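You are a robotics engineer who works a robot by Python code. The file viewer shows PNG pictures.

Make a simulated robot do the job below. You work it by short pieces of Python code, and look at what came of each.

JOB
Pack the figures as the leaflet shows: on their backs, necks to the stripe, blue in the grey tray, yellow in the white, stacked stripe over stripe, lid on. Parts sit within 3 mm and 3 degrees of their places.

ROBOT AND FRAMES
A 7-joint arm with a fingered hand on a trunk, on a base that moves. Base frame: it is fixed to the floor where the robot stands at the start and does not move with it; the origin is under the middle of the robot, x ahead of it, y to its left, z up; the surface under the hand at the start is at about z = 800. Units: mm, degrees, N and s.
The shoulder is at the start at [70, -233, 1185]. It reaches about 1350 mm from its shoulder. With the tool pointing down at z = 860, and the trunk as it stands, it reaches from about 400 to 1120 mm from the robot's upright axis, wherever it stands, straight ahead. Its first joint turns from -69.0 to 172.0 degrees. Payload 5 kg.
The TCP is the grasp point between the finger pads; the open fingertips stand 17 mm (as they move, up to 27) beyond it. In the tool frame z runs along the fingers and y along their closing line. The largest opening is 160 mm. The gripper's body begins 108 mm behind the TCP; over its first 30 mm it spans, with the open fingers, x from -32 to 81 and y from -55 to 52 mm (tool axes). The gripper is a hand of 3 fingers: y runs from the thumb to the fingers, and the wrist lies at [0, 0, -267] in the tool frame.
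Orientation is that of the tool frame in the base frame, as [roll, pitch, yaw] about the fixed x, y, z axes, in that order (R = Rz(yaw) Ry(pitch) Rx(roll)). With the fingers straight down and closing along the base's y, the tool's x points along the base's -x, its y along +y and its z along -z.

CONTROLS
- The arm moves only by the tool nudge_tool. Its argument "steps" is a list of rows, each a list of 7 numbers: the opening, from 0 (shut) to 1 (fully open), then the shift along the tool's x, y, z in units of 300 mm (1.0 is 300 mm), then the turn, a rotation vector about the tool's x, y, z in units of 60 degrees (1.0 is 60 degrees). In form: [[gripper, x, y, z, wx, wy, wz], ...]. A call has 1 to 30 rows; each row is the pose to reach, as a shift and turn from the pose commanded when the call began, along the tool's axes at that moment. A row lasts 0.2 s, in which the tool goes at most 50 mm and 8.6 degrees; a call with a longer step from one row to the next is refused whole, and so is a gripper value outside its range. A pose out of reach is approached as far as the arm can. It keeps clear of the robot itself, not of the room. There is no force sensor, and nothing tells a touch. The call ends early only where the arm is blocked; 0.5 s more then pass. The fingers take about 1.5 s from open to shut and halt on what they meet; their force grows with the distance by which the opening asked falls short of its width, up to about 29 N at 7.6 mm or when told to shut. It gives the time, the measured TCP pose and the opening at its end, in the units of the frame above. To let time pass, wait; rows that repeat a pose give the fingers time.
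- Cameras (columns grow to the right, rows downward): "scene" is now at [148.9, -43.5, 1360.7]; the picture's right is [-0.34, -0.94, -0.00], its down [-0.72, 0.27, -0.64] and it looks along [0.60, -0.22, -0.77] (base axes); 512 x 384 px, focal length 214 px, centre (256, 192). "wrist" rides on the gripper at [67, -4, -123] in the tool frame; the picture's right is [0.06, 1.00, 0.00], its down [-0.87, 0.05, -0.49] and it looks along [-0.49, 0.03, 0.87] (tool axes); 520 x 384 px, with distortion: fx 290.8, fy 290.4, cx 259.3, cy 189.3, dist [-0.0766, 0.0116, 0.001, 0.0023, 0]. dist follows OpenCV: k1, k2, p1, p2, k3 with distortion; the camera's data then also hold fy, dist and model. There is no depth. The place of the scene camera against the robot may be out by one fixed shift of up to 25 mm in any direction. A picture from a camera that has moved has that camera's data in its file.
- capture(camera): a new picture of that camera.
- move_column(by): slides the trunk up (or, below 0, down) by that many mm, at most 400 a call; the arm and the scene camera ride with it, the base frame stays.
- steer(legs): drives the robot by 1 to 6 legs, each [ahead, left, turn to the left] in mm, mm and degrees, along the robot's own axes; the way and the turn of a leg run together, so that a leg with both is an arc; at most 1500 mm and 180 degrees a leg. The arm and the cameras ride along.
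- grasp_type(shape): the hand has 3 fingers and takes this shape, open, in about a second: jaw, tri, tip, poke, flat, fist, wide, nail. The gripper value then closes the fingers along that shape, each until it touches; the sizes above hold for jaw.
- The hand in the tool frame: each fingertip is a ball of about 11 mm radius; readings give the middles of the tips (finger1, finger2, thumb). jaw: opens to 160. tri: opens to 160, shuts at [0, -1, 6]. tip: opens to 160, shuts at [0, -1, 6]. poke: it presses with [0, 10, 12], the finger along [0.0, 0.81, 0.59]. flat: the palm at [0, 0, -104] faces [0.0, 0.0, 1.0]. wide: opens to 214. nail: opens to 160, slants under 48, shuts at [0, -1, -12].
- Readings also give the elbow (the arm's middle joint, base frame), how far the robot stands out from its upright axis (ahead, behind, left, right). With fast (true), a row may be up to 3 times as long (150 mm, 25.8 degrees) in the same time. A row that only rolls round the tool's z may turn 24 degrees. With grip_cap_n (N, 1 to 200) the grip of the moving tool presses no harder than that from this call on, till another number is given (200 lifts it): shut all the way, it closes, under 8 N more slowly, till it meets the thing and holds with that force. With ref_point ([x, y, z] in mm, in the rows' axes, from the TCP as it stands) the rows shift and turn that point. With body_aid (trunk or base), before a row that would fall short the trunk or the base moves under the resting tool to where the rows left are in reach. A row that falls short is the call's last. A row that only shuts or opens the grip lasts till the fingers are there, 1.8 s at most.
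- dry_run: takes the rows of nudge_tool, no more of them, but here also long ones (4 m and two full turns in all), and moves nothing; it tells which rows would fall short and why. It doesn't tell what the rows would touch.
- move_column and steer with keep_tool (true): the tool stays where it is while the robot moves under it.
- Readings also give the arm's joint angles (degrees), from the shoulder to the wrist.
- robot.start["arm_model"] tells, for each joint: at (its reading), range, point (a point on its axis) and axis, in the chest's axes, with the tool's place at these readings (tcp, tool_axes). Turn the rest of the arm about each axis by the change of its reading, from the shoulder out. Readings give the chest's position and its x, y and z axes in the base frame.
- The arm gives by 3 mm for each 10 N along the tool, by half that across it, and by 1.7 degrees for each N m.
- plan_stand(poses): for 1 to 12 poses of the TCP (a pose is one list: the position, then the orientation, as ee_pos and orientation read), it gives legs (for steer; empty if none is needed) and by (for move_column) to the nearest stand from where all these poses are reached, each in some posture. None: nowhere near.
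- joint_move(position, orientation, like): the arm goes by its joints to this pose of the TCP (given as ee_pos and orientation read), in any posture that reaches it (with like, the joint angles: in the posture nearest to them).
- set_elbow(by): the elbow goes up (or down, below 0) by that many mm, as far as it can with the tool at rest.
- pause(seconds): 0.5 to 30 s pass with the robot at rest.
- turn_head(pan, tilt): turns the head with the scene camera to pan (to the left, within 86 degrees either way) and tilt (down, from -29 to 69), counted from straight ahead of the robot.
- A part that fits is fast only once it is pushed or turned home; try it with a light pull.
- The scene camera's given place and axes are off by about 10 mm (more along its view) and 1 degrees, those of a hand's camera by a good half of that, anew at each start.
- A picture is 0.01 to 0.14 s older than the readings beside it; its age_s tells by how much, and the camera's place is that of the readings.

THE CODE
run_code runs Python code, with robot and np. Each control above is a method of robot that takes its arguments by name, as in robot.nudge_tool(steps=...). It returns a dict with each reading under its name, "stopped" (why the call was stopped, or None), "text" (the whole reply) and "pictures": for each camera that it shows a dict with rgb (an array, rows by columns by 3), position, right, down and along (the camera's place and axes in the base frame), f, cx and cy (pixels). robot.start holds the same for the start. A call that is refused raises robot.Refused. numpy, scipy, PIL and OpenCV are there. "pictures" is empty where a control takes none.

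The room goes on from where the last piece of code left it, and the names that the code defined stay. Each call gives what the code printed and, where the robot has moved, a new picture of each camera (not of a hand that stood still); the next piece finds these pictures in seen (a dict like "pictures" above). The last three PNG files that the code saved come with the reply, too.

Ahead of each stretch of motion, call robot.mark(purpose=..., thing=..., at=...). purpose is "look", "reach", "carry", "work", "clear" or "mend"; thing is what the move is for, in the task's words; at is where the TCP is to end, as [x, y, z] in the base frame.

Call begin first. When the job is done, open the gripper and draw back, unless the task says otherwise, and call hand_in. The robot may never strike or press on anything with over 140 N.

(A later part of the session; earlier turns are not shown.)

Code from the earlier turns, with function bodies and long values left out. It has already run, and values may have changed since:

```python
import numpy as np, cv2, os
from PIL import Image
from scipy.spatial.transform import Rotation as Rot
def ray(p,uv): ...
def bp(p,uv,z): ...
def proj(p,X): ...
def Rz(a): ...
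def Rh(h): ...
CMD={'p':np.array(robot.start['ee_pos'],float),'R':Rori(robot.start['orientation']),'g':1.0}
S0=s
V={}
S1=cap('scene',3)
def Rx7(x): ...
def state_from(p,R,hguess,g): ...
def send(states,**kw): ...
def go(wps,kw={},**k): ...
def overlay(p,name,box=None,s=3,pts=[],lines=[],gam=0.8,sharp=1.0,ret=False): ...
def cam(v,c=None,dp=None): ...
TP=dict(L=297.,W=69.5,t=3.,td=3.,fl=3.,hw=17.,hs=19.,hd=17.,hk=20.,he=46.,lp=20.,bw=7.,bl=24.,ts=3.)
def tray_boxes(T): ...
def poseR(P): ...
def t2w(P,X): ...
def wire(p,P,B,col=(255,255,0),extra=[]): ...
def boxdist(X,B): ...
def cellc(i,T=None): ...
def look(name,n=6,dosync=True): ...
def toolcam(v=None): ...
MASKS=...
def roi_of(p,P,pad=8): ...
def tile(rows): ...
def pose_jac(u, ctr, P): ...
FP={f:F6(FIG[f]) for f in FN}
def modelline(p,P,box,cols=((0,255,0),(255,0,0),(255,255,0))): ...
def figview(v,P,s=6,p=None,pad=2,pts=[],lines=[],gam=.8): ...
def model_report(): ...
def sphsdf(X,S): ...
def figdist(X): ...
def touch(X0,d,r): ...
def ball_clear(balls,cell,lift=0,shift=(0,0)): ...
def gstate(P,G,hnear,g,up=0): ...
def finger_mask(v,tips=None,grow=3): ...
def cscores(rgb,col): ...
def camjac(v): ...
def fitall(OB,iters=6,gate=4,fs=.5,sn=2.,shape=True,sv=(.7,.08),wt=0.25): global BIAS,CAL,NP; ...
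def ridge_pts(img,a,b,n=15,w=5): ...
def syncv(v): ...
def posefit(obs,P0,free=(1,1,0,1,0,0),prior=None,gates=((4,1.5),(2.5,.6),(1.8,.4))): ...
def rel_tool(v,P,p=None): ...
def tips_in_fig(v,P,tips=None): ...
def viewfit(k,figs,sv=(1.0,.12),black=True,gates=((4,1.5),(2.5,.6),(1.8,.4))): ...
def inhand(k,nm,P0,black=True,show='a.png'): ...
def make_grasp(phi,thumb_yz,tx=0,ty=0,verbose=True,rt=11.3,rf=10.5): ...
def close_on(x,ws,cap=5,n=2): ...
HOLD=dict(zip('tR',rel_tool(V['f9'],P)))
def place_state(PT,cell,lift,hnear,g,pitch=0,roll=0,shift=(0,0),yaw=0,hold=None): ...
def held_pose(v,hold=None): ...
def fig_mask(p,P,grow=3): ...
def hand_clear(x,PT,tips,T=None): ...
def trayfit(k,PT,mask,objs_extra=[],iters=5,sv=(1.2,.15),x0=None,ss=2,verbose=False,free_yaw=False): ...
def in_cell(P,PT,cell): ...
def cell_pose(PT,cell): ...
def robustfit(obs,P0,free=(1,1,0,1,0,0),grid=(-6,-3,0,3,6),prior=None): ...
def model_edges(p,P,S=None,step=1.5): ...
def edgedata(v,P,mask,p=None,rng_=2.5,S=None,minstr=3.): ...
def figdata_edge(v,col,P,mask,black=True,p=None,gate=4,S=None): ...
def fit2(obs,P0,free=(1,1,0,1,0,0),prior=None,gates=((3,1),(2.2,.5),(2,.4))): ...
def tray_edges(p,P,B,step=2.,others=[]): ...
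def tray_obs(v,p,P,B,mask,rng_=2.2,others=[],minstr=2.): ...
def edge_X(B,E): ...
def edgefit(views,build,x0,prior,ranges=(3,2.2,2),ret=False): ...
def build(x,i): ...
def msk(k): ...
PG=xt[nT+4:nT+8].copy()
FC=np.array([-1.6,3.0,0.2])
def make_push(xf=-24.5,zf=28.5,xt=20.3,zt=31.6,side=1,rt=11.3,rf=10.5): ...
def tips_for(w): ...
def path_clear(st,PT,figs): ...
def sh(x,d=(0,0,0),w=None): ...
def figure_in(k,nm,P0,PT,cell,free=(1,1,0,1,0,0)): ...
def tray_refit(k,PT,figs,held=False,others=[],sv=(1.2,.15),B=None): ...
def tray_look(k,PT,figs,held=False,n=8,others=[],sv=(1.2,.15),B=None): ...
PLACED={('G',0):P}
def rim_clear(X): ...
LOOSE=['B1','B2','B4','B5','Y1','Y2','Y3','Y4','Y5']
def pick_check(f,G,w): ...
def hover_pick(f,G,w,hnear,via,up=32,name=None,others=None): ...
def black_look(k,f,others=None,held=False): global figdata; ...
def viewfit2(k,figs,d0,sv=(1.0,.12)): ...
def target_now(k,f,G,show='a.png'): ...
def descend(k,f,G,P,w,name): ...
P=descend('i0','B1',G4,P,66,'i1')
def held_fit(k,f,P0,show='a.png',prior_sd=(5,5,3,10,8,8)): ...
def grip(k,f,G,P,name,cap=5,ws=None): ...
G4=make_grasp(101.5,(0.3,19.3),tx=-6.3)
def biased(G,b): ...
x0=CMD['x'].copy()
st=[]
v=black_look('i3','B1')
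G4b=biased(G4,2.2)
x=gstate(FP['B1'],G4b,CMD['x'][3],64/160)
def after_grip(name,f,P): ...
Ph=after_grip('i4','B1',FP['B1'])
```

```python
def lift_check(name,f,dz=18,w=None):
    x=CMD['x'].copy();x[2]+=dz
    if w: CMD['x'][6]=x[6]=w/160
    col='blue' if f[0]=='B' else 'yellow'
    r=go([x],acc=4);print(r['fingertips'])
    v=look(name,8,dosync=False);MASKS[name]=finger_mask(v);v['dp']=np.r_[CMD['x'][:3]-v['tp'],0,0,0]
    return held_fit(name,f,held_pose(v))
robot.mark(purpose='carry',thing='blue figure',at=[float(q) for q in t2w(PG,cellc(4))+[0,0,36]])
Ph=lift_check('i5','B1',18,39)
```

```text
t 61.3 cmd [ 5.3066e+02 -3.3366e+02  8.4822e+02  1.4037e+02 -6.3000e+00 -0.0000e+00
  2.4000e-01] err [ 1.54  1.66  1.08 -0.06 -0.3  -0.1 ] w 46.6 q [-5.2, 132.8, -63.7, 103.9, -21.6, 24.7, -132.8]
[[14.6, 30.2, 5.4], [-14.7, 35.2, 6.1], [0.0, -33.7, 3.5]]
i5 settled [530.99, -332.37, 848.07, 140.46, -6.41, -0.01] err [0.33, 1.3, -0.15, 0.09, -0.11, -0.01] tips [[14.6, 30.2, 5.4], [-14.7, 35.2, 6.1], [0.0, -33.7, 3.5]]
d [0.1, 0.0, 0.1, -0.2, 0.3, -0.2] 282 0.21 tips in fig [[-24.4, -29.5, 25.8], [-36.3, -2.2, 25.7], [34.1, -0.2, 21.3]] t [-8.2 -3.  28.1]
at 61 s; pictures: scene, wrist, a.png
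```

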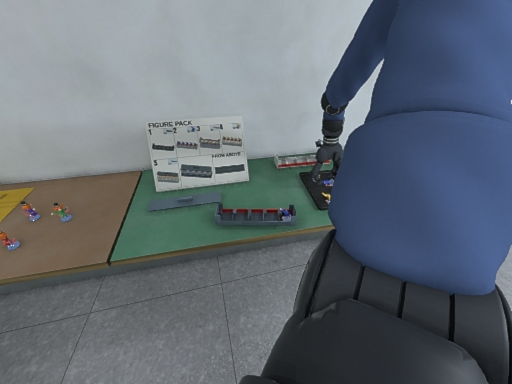

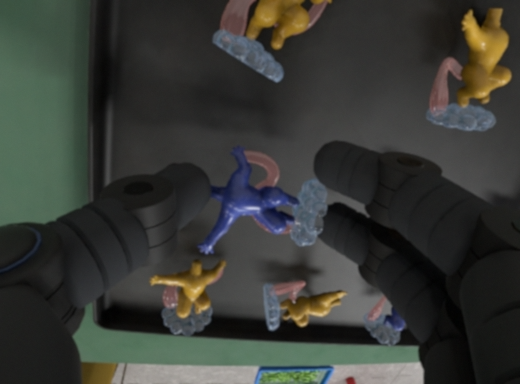

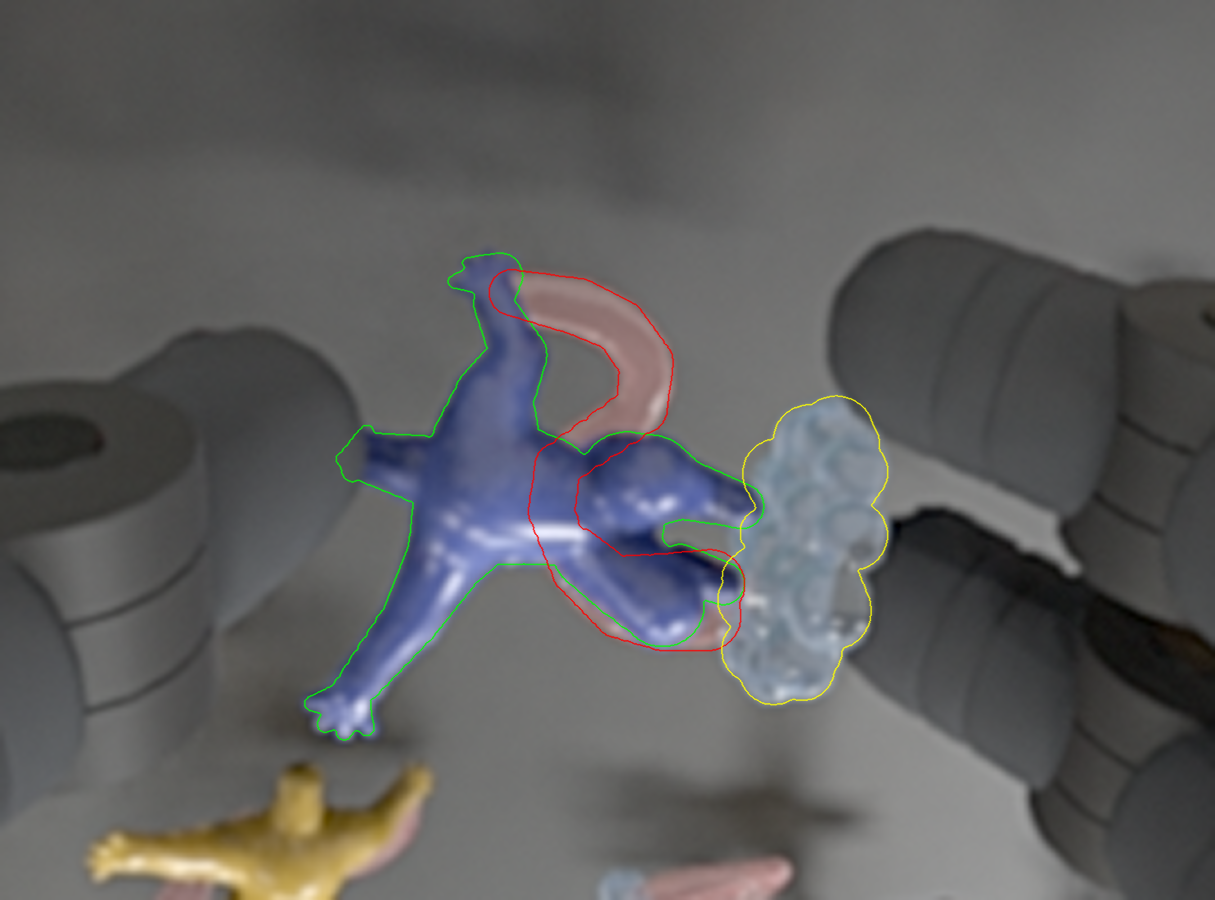

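```python
LOOSE.remove('B1')
def hand_clear(x,PT,tips,T=None):
    B=tray_boxes(T or TP);X=x[:3]+np.array(tips)@Rx7(x).T;Xl=(X-PT[:3])@poseR(PT)
    return np.round(boxdist(Xl,B)-[10.8,10.8,11.6],1),np.round(Xl,1).tolist()
def release_plan(PT,cell,tips,wopen,margin=0.4,shift=(0,0),pitches=np.arange(-7,.1,.5),roll=0):
    best=None
    for pi in pitches:
        for l in np.arange(0,14,.2):
            x=place_state(PT,cell,l,30,CMD['x'][6],pitch=pi,shift=shift,roll=roll)
            c=min(hand_clear(x,PT,np.array(tips)*(1-a)+tips_for(wopen)*a)[0].min() for a in (0,.3,.6,1))
            if c>=margin:
                d=(l+23*np.sin(np.radians(pi)),l-1*np.sin(np.radians(pi)));sc=max(d)+.5*min(d)+.05*abs(pi)
                if min(d)>=0 and (best is None or sc<best[0]): best=(sc,l,pi,d)
                break
    print('release lift %.1f pitch %.1f drops'%best[1:3],np.round(best[3],1));return best[1],best[2]
def carry(PT,cell,lift,pitch,name,figs,via,shift=(0,0),others=[]):
    x=place_state(PT,cell,lift,30,CMD['x'][6],pitch=pitch,shift=shift);x0=CMD['x'].copy();wps=[]
    for fr,z in via:
        a=x0+(x-x0)*fr;a[2]=z;wps.append(a)
    r=go(wps+[x],blend=60,acc=10)
    if r is None: return
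    return place_look(name,PT,cell,figs,others)
def place_look(name,PT,cell,figs,others=[]):
    v=tray_look(name,PT,figs,held=True,others=others);P=held_fit(name,HOLD['name'],held_pose(v),show=None);print('in cell',in_cell(P,PT,cell),'tips clear',hand_clear(np.r_[state_from(v['tp']+v['dp'][:3],Rot.from_rotvec(v['dp'][3:],degrees=True).as_matrix()@v['tR'],30,0)],PT,v['tips'])[0])
    p=cam(v);overlay(v,'a.png',(100,0,420,330),3.8,lines=wire(p,PT,tray_boxes(TP))+modelline(p,P,roi_of(p,P)),gam=0.6);return v
l4,p4=release_plan(PG,4,V['i5']['tips'],62)
v=carry(PG,4,52,p4,'j0',list(PLACED.values()),[(0,895),(0.5,915),(0.9,905)])
```

```text
release lift 6.6 pitch -5.0 drops [4.6 6.7]
t 65.1 cmd [ 7.8973e+02  5.1370e+01  8.8764e+02  4.3660e+01 -9.3000e-01  1.0600e+00
  2.4000e-01] err [ 1.27  1.53  0.16 -0.17 -0.37  0.25] w 46.7 q [-15.0, 128.3, -7.7, 125.0, -49.9, 17.7, -0.1]
j0 settled [791.36, 53.17, 887.1, 43.66, -1.3, 1.35] err [1.63, 1.8, -0.54, 0.01, -0.38, 0.29] tips [[14.6, 30.2, 5.4], [-14.8, 34.6, 5.7], [0.0, -33.7, 3.5]]
dp [0.75, -1.2, -0.65, -0.06, 0.01, -0.01] 317 0.25
d [-0.2, 0.1, -0.7, -0.2, 0.2, 0.2] 280 0.24 tips in fig [[-24.2, -29.6, 26.5], [-35.5, -2.1, 26.6], [34.3, -0.2, 22.1]] t [-8.4 -2.8 28.7]
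in cell [0.4, 2.3, 50.1, -0.2, -0.2, -4.6] tips clear [41.6 22.4 21.8]
at 65 s; pictures: scene, wrist, a.png
```

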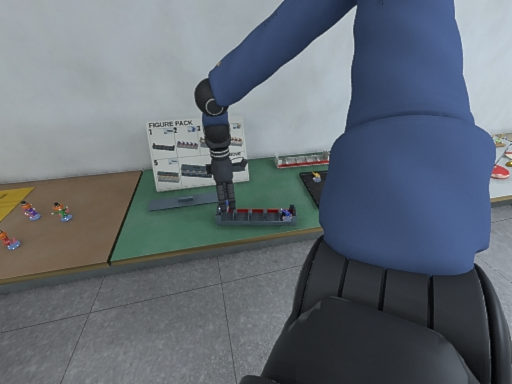

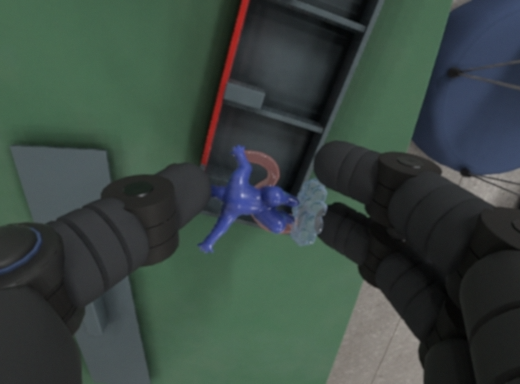

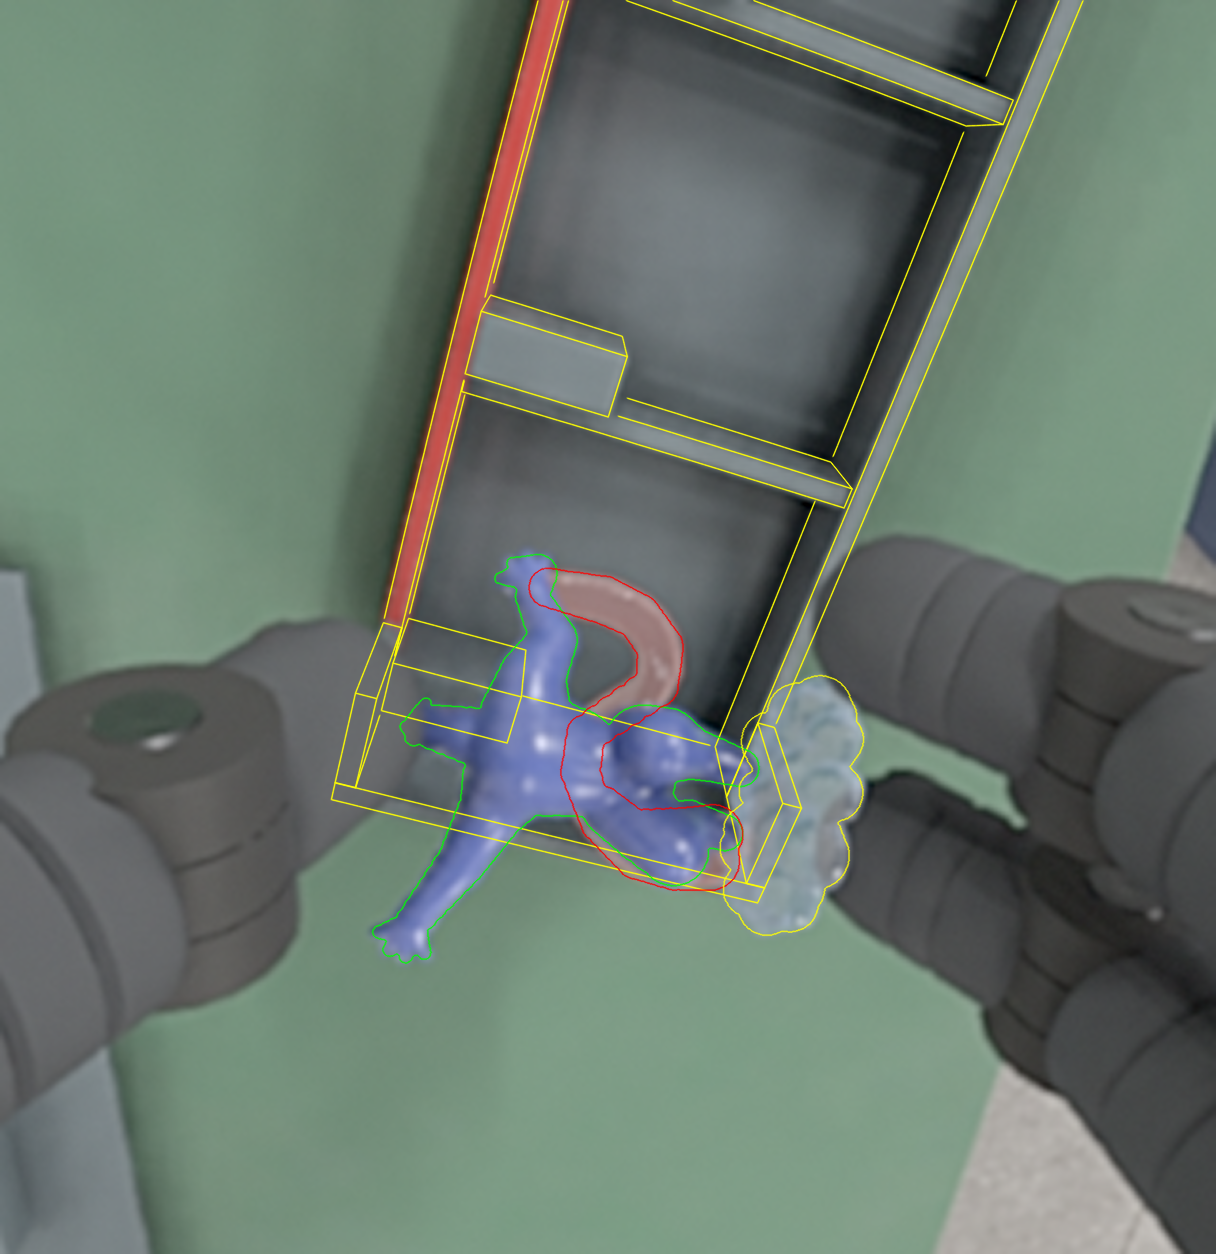

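```python
def lower(k,PT,cell,name,figs,wopen=62,shift=(0,0),others=[],margin=0.4):
    syncv(V[k]);l,pi=release_plan(PT,cell,V[k]['tips'],wopen,shift=shift,margin=margin)
    x=place_state(PT,cell,l,30,CMD['x'][6],pitch=pi,shift=shift);a=x.copy();a[2]+=min(30,(CMD['x'][2]-x[2])*.7)
    r=go([a,x],acc=5,blend=10,vend=3.5)
    return place_look(name,PT,cell,figs,others)
v=lower('j0',PG,4,'j1',list(PLACED.values()),shift=(0,.3))
```

```text
release lift 5.8 pitch -5.0 drops [3.8 5.9]
t 66.8 cmd [ 7.9002e+02  5.1400e+01  8.4213e+02  4.3840e+01 -7.9000e-01  1.2600e+00
  2.4000e-01] err [-0.42  0.1   2.97 -0.24  0.09 -0.36] w 46.7 q [-19.1, 125.9, -7.3, 125.0, -48.3, 12.6, -0.1]
j1 settled [790.7, 53.52, 843.07, 43.66, -0.58, 0.95] err [0.67, 2.12, 0.94, -0.18, 0.22, -0.32] tips [[14.6, 30.2, 5.4], [-14.8, 34.6, 5.7], [0.0, -33.7, 3.5]]
dp [0.13, -2.28, -0.52, -0.05, 0.05, 0.07] 304 0.28
d [0.1, -0.2, 0.3, 0.1, -0.5, 0.7] 269 0.24 tips in fig [[-24.6, -29.6, 25.6], [-35.9, -2.0, 25.8], [33.9, -0.2, 22.2]] t [-8.1 -2.8 28.4]
in cell [0.7, 0.8, 6.6, -0.0, -0.2, -4.5] tips clear [3.  0.7 1.4]
at 67 s; pictures: scene, wrist, a.png
```

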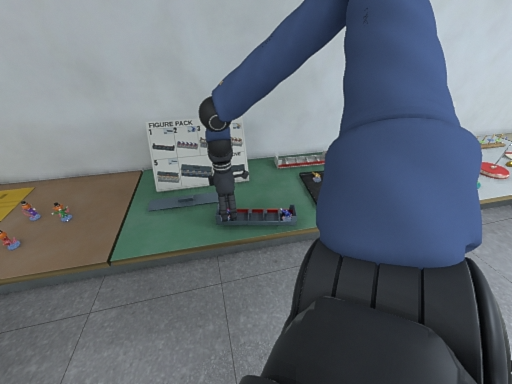

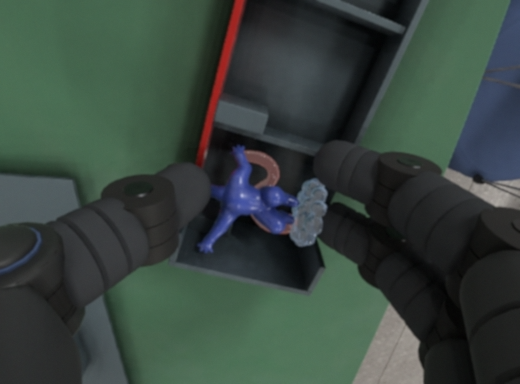

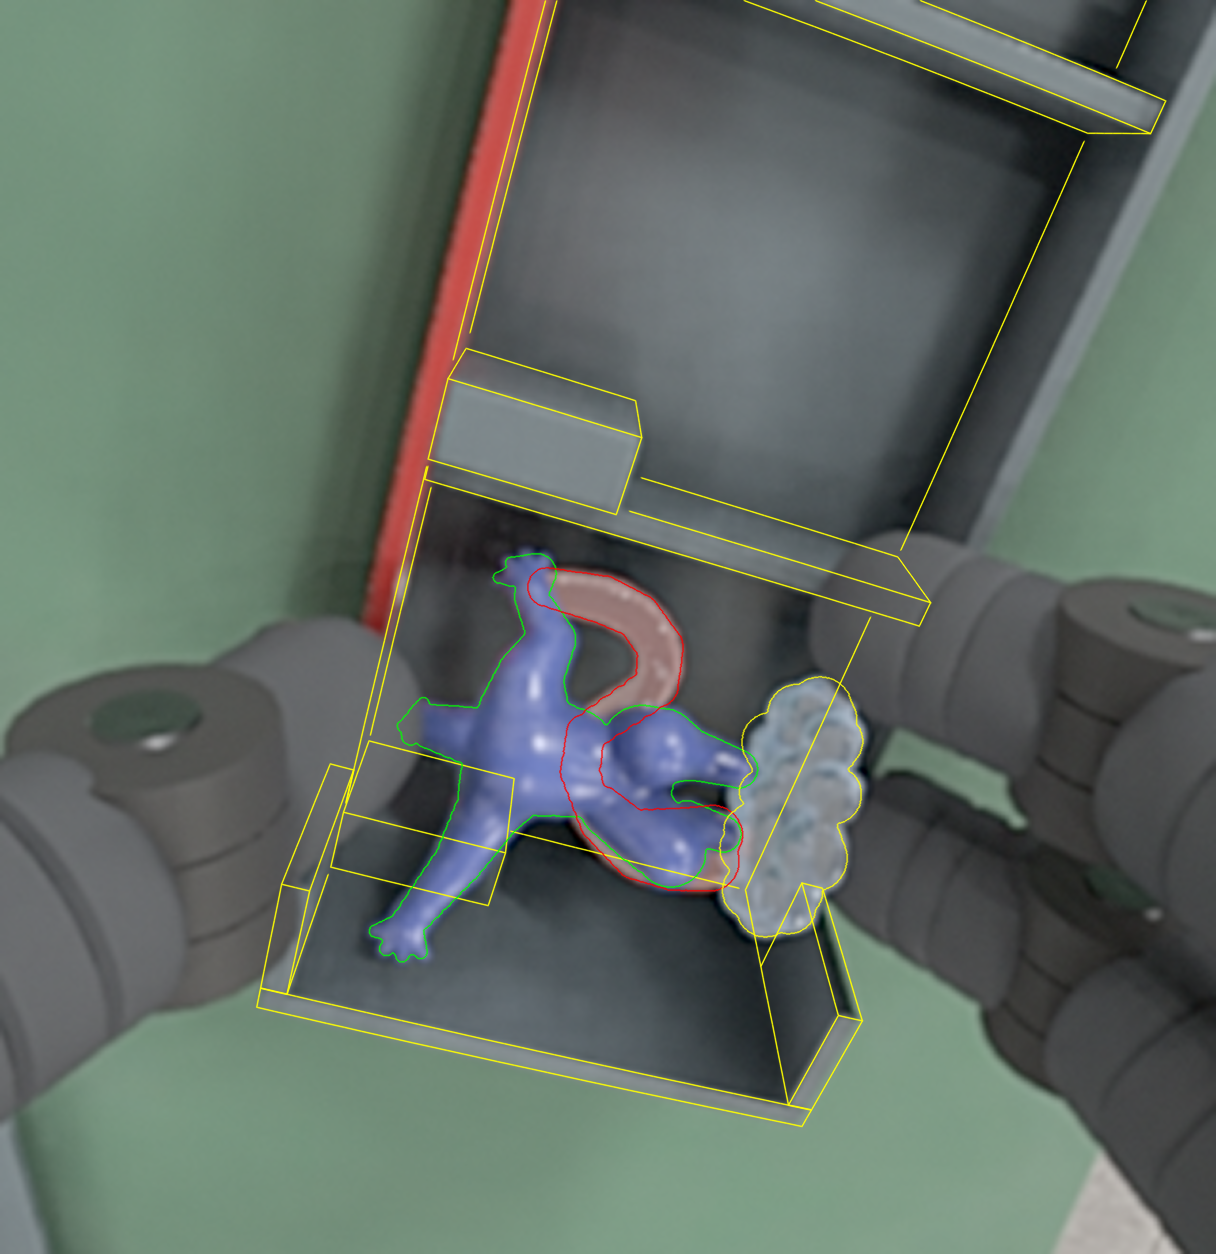

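```python
def let_go(name,f,PT,key,cell,figs,w=66,up=34,others=[],d=(0,0,0)):
    x0=CMD['x'].copy();col='blue' if f[0]=='B' else 'yellow'
    st=[sh(x0,(0,0,0),w),sh(x0,(0,0,.5),w),sh(x0,(0,0,5),w),sh(x0,np.array(d)*.3+(0,0,up*.45),w),sh(x0,np.array(d)*.75+(0,0,up*.82),w),sh(x0,np.array(d)+(0,0,up),w)]
    robot.mark(purpose='clear',thing=col+' figure',at=[float(q) for q in st[-1][:3]])
    r=send(st)
    P0=cell_pose(PT,cell);v=tray_look(name,PT,figs+[P0],others=others);P,P6=figure_in(name,f,P0,PT,cell);p=cam(v);PLACED[(key,cell)]=P
    overlay(v,'a.png',(100,0,420,330),3.8,lines=wire(p,PT,tray_boxes(TP))+modelline(p,P,roi_of(p,P)),gam=0.55)
    return P
P=let_go('j2','B1',PG,'G',4,list(PLACED.values()))
```

```text
t 69.3 cmd [ 7.9002e+02  5.1400e+01  8.7613e+02  4.3840e+01 -7.9000e-01  1.2600e+00
  4.1000e-01] err [-0.62  0.8   1.17 -0.24  0.19 -0.36] w 65.0 q [-15.2, 127.9, -8.2, 125.6, -49.1, 15.7, 0.1]
j2 settled [789.91, 52.84, 875.96, 43.64, -0.65, 0.87] err [-0.11, 1.44, -0.17, -0.19, 0.14, -0.39] tips [[15.0, 42.5, 7.0], [-14.6, 43.0, 5.9], [-0.3, -44.6, 4.7]]
dp [2.33, -4.1, 0.15, -0.05, 0.13, -0.49] 446 0.29
B1 cell 4 [0.2, -1.9, 0.0, 0.7, 0.0, 0.0] 276 0.21 free [-0.2, -1.4, -1.0, 1.0, 0.4, 0.9] 0.2
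at 69 s; pictures: scene, wrist, a.png
```

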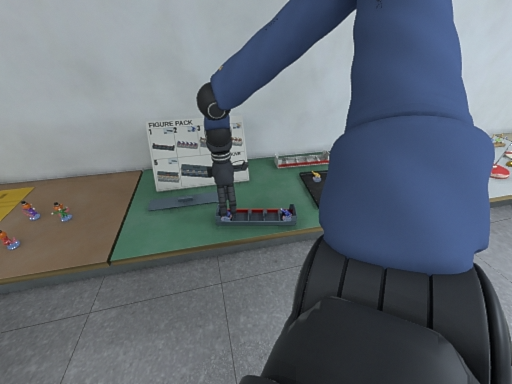

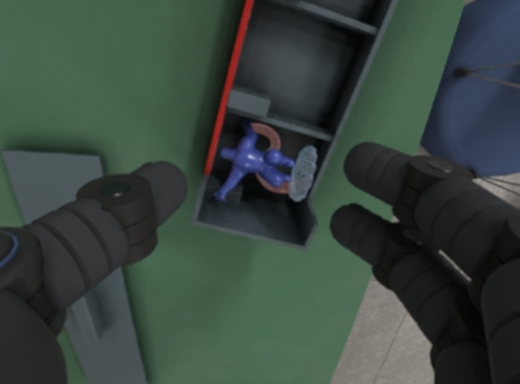

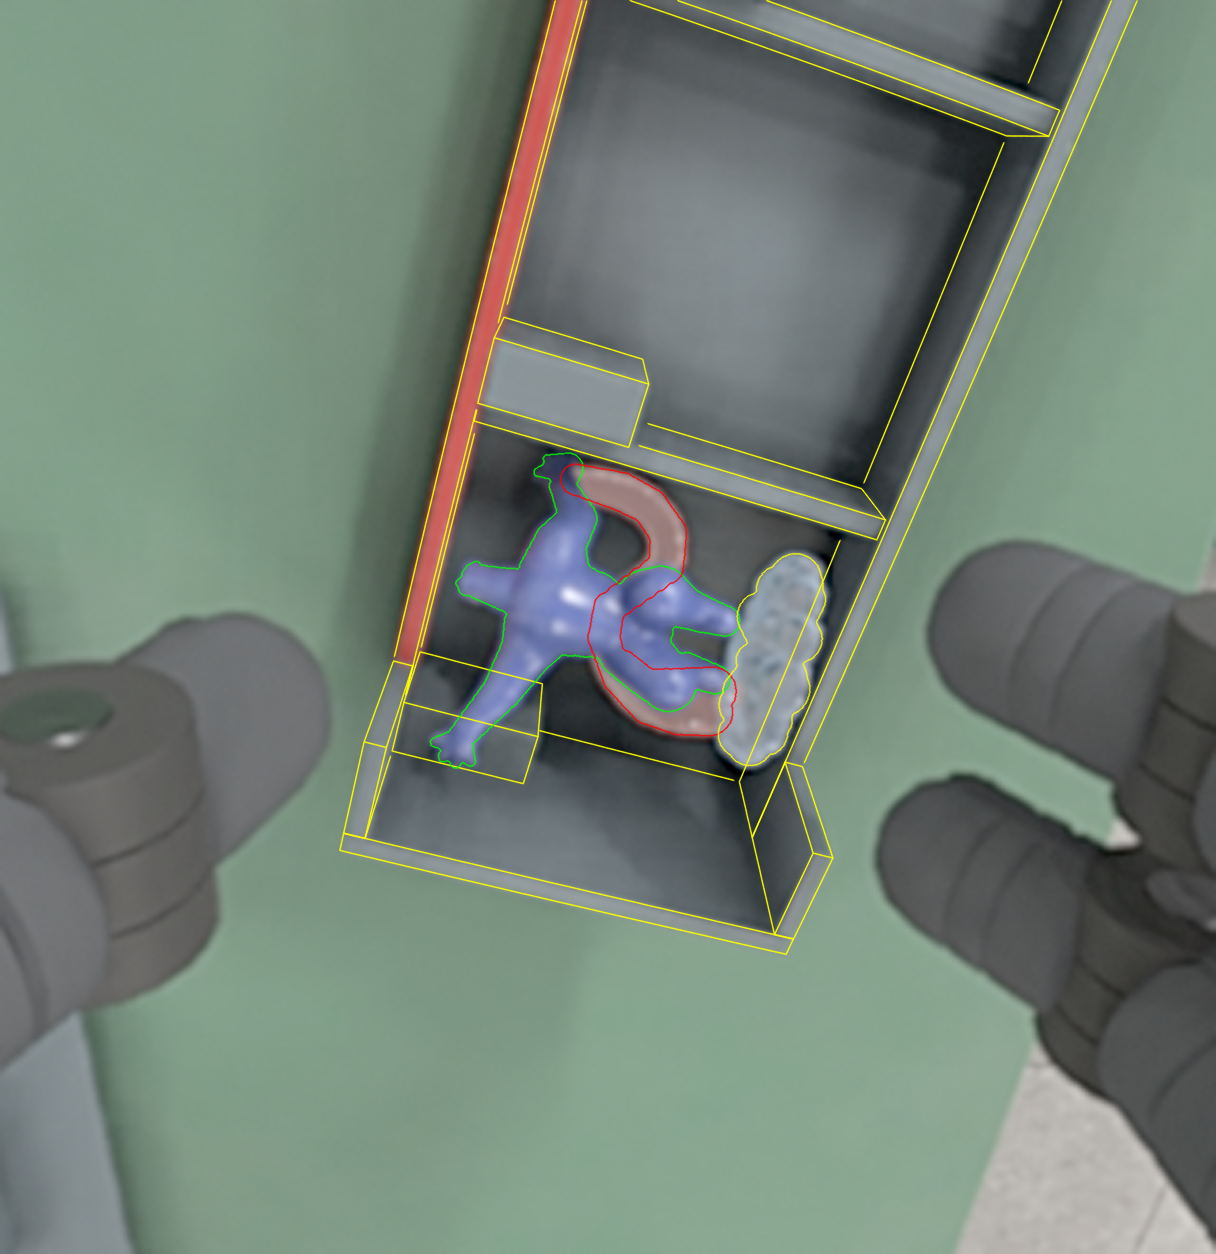

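```python
INC={('G',0):np.array([0.85,1.65,0,0.2]),('G',4):np.array([0.0,-1.7,0,0.8])}
def world_figs(key,PT):
    out=[]
    for (k,c),a in INC.items():
        if k==key:
            P=cell_pose(PT,c);P[:3]+=poseR(PT)@[a[0],a[1],0];P[3]+=a[3];out.append(P)
    return out
def fold_dp(k,PT,keep=0.0):
    """move the view's horizontal offset and yaw into the tray's pose"""
    v=V[k];dp=v['dp'];Rm=Rz(-dp[5]);new=np.array(PT,float)
    new[:2]=(v['tp']+Rm@(PT[:3]-v['tp']-np.r_[dp[:2],0]))[:2];new[3]-=dp[5]
    v['dp']=np.r_[0,0,dp[2],dp[3],dp[4],0];return new
PGold=PG.copy();PG=fold_dp('j2',PG);print(PG)
p=cam(V['g0']);A=bp(p,(130.5,163),801);B_=bp(p,(301.3,316.5),801);e=(B_-A)/np.linalg.norm(B_-A);nb=np.array([e[1],-e[0],0]);print(A,B_,np.linalg.norm(B_-A),np.degrees(np.arctan2(e[1],e[0])))
r_=ray(p,(76,215.5))[0];Q=p['position']+r_*((A-p['position'])@e)/(r_@e);up=(Q-A)/np.linalg.norm(Q-A);print(Q,np.degrees(np.arctan2(up@nb,up[2])))
LF=dict(A=A,e=e,up=up,n=np.cross(up,e));print(LF)
def leafview(v,s0,s1,t0,t1,sc=4,p=None):
    p=p or cam(v);ss=np.arange(s1,s0,-1/sc);tt=np.arange(t1,t0,-1/sc);S_,T_=np.meshgrid(ss,tt)
    uv=proj(p,LF['A']+S_.reshape(-1,1)*LF['e']+T_.reshape(-1,1)*LF['up']).astype(np.float32)
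    a=np.asarray(v['rgb'],np.float32);a=a+1.0*(a-cv2.GaussianBlur(a,(0,0),1.2))
    return np.clip(cv2.remap(a,uv[:,0].reshape(S_.shape),uv[:,1].reshape(S_.shape),cv2.INTER_CUBIC),0,255).astype(np.uint8)
Image.fromarray(leafview(V['g0'],-10,370,-10,270,3.5)).save('a.png')
for uv in ((254,58.5),(165,41)):
    r_=ray(S0,uv)[0];Q=S0['position']+r_*((A-S0['position'])@LF['n'])/(r_@LF['n']);print((Q-A)@e,(Q-A)@up)
```

```text
[696.97329186   3.22045685 805.95118217 -59.44300207]
[ 857.96063517 -208.80024252  801.        ] [1172.46842178   79.57657706  801.        ] 426.70404017886494 42.51816914167956
[ 929.52356753 -286.84777591  836.95416282] 71.24544642560352
{'A': array([ 857.96063517, -208.80024252,  801.        ]), 'e': array([0.73706306, 0.67582397, 0.        ]), 'up': array([ 0.63994082, -0.69792839,  0.32151472]), 'n': array([-0.21728736,  0.23697663,  0.94690458])}
158.8525089424421 501.82374308225013
758.454477980077 510.36032001941214
at 69 s; pictures: a.png
```

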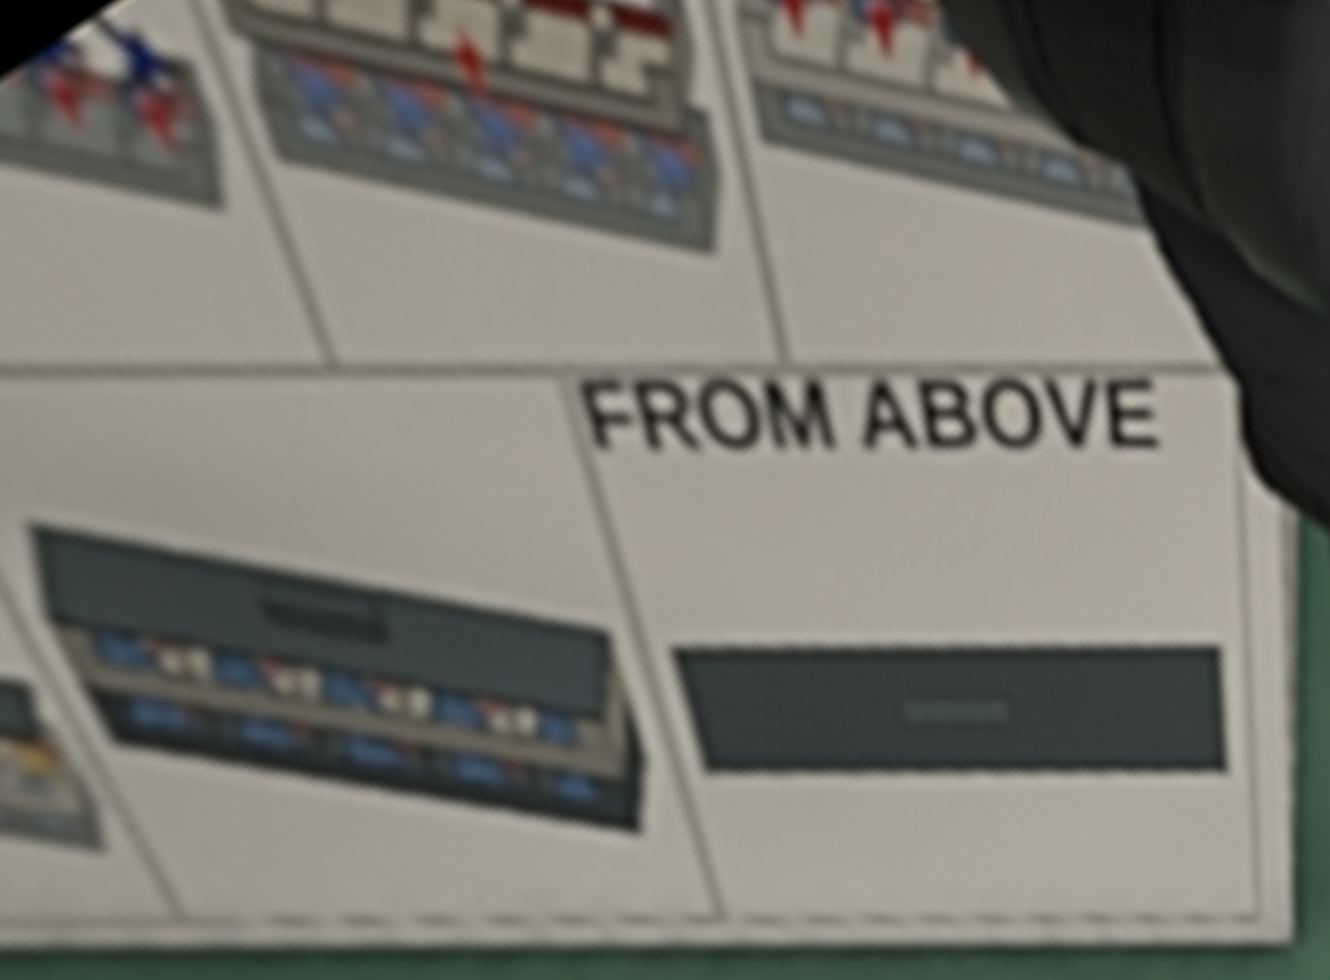

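```python
for cm,uv,s_ in ((S0,(254,58.5),0),(S0,(165,41),426),(S1,(243,116),0),(S1,(146,121.5),426),(p,(281,366),426),(cam(V['f0']),(519,15.7),0)):
    r_=ray(cm,uv)[0];Q=cm['position']+r_*((A+s_*e-cm['position'])@e)/(r_@e);d=Q-A-s_*e;print(np.round(Q),round(np.degrees(np.arctan2(d@nb,d[2])),1),round(np.linalg.norm(d)))
ims=[]
for tl in (20,28):
    up=nb*np.sin(np.radians(tl))+np.array([0,0,1.])*np.cos(np.radians(tl));LF=dict(A=A,e=e,up=up,n=np.cross(up,e));ims.append([leafview(V['g0'],-10,440,-10,230,2.6)])
Image.fromarray(tile(ims)).save('a.png')
```

```text
[ 976. -338. 1073.] 32.7 324
[1290.  -50. 1078.] 32.3 327
[ 865. -216. 1124.] 1.8 323
[1347. -112. 1054.] 45.6 362
[1210.   38.  881.] 34.9 98
[ 872. -224.  831.] 34.9 36
at 69 s; pictures: a.png
```

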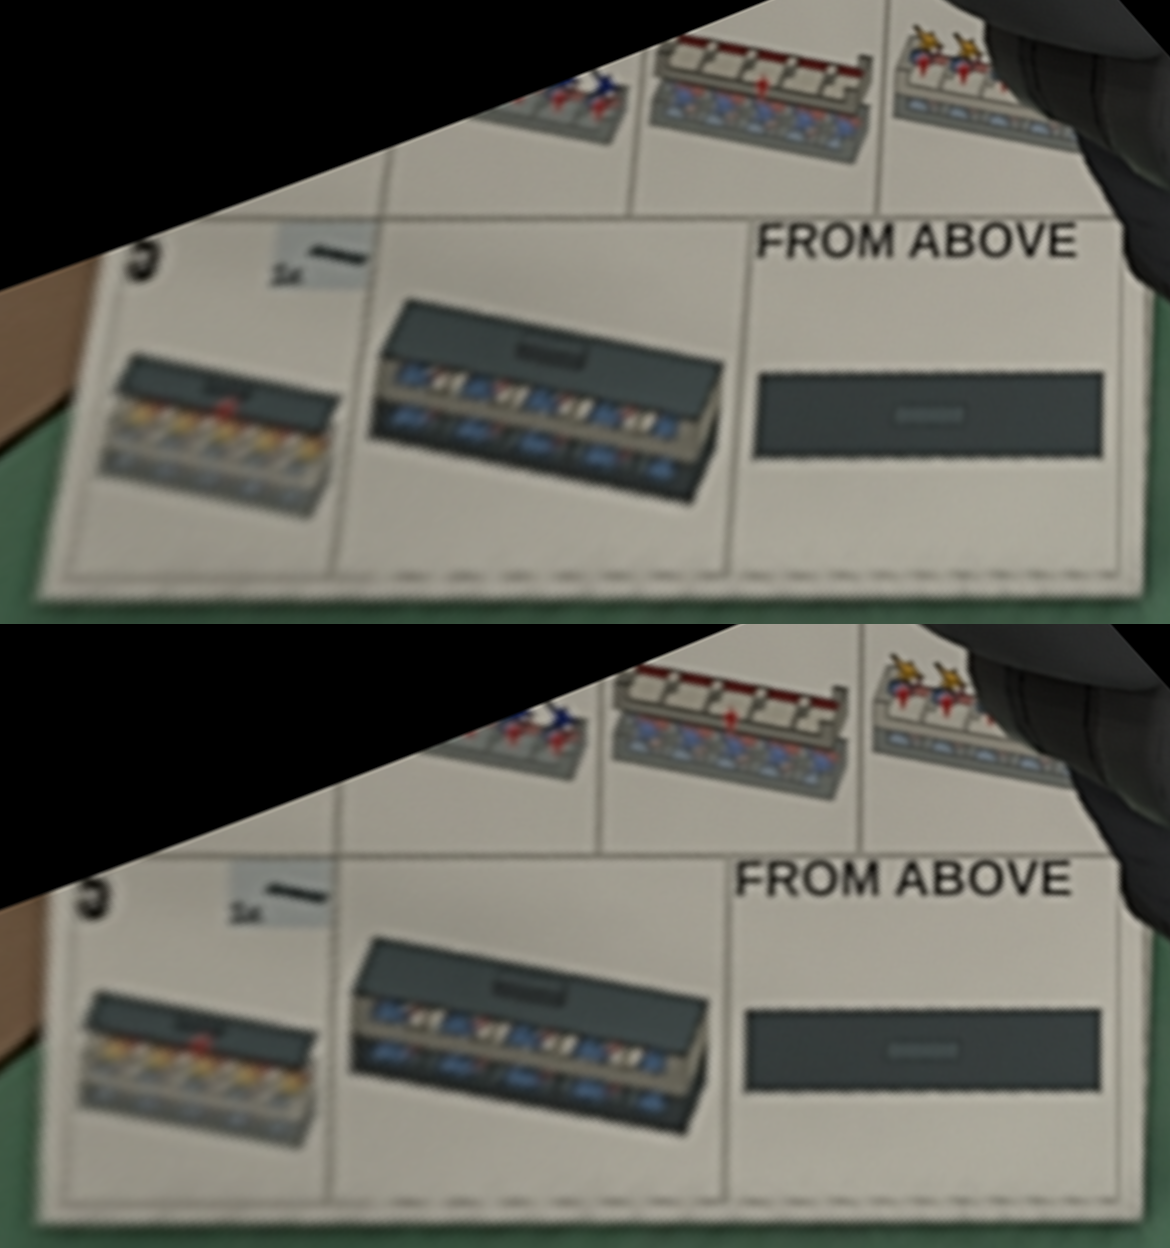

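```python
up=nb*np.sin(np.radians(30))+np.array([0,0,1.])*np.cos(np.radians(30));LF=dict(A=A.copy(),e=e.copy(),up=up,n=np.cross(up,e),nb=nb.copy())
def leaf_state(s_):
    Q=LF['A']+s_*LF['e']+192*LF['up'];c=Q-LF['nb']*160*np.sin(np.radians(54))+[0,0,160*np.cos(np.radians(54))]
    R=Rh(-47.5);return np.r_[c-R@toolcam()['position'],-47.5,0,0,1.]
x=leaf_state(208);X=x[:3]+tips_for(160)@Rx7(x).T;print(np.round(x),(X-LF['A'])@LF['n']-11)
syncv(V['j2'])
a=CMD['x']+(x-CMD['x'])*.15;a[2]=925;b=x.copy();b[:3]-=LF['nb']*45;b[3]+=12
robot.mark(purpose='look',thing='leaflet',at=[float(q) for q in x[:3]])
r=go([a,b,x],blend=60,acc=10)
v=look('l0',12,dosync=False);v['dp']=np.zeros(6)
Image.fromarray(leafview(v,95,325,135,260,6)).save('a.png')
```

```text
[ 1.035e+03 -8.500e+01  9.570e+02 -4.800e+01  0.000e+00  0.000e+00
  1.000e+00] [52.71476409 26.73400328 40.3743657 ]
t 73.0 cmd [ 1.03507e+03 -8.46200e+01  9.57380e+02 -4.75000e+01  0.00000e+00
  0.00000e+00  1.00000e+00] err [ 0.63 -0.98  2.32  0.1  -0.1   0.2 ] w 159.7 q [-38.4, 132.1, 12.8, 83.0, -59.7, 35.2, 69.6]
l0 settled [1035.6, -84.78, 959.0, -47.31, -0.01, 0.18] err [0.53, -0.16, 1.62, 0.19, -0.01, 0.18] tips [[14.4, 91.3, 6.1], [-15.0, 91.3, 5.8], [0.7, -93.2, 5.3]]
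at 73 s; pictures: scene, wrist, a.png
```

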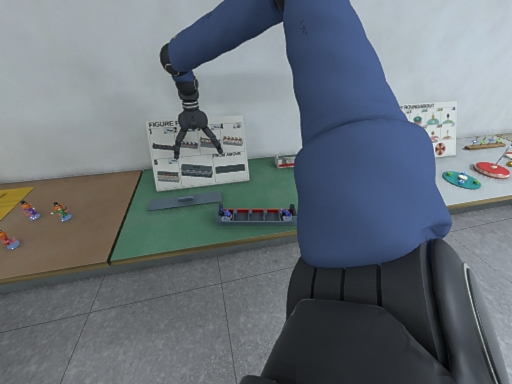

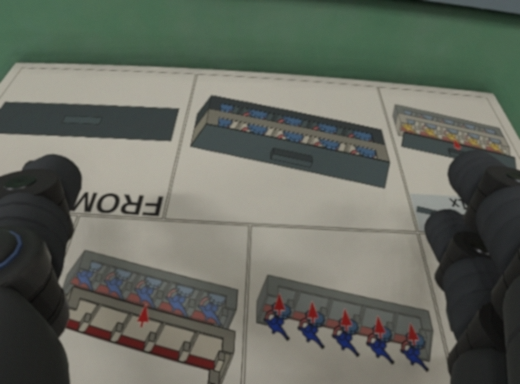

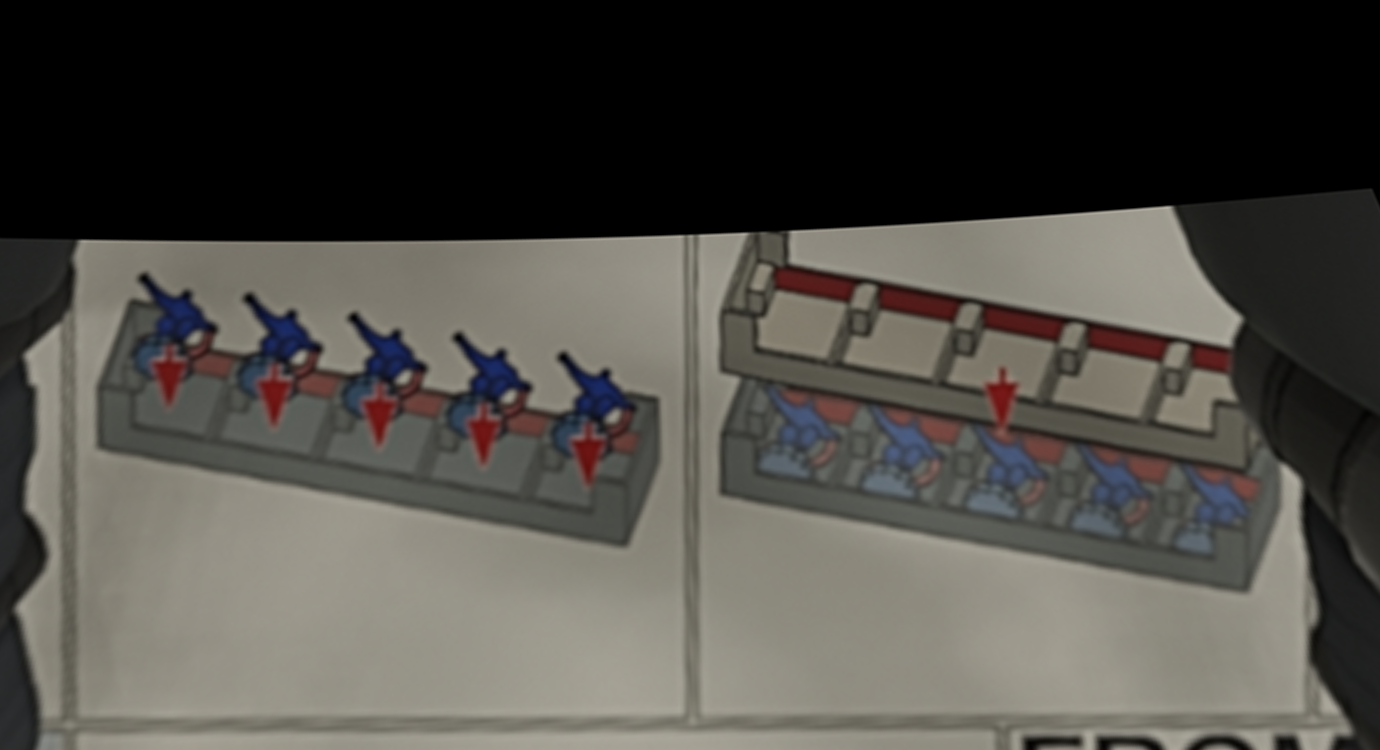

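```python
import inspect, time
from PIL import Image
v=V['l0']
Image.fromarray(np.clip(v['rgb'],0,255).astype(np.uint8)).resize((1040,768),Image.LANCZOS).save('a.png')
Image.fromarray(leafview(v,205,315,150,235,10)).save('b.png')
Image.fromarray(leafview(v,100,215,150,245,10)).save('c.png')
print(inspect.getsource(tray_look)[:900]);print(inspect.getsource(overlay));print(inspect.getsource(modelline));print(TP,FC,INC)
```

```text
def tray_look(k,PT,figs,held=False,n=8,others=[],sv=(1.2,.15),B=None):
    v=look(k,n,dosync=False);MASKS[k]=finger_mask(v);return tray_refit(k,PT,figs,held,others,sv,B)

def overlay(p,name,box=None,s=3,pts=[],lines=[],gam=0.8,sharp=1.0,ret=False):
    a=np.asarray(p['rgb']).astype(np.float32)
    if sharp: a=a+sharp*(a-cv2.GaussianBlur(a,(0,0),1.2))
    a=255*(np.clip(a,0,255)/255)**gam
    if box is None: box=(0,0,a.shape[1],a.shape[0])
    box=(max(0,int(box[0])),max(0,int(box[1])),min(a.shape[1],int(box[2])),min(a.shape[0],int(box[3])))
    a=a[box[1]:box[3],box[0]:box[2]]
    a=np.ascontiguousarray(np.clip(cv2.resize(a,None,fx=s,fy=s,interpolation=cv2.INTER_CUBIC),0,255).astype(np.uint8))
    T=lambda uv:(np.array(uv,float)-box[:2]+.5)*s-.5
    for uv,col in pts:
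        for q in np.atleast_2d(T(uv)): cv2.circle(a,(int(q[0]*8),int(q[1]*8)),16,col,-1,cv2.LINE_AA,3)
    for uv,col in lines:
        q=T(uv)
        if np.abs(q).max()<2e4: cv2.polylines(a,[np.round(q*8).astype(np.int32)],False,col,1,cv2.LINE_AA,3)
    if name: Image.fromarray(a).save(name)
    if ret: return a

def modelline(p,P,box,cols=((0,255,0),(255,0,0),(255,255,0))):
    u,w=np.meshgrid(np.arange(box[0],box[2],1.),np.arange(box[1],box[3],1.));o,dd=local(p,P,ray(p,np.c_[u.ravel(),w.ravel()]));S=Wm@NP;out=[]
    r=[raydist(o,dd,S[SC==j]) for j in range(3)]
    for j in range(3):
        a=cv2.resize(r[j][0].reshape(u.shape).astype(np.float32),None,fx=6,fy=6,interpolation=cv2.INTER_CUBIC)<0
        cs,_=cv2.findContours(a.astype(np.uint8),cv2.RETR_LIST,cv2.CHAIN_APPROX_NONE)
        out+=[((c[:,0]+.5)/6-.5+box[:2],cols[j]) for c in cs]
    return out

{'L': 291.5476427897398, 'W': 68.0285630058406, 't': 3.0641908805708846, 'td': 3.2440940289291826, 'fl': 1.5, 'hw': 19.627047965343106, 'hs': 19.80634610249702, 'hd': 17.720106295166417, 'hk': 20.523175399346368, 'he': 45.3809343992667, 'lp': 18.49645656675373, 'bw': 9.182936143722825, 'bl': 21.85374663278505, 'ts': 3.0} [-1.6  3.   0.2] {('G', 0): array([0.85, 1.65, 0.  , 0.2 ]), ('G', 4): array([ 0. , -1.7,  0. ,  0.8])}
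at 73 s; pictures: a.png, b.png, c.png
```

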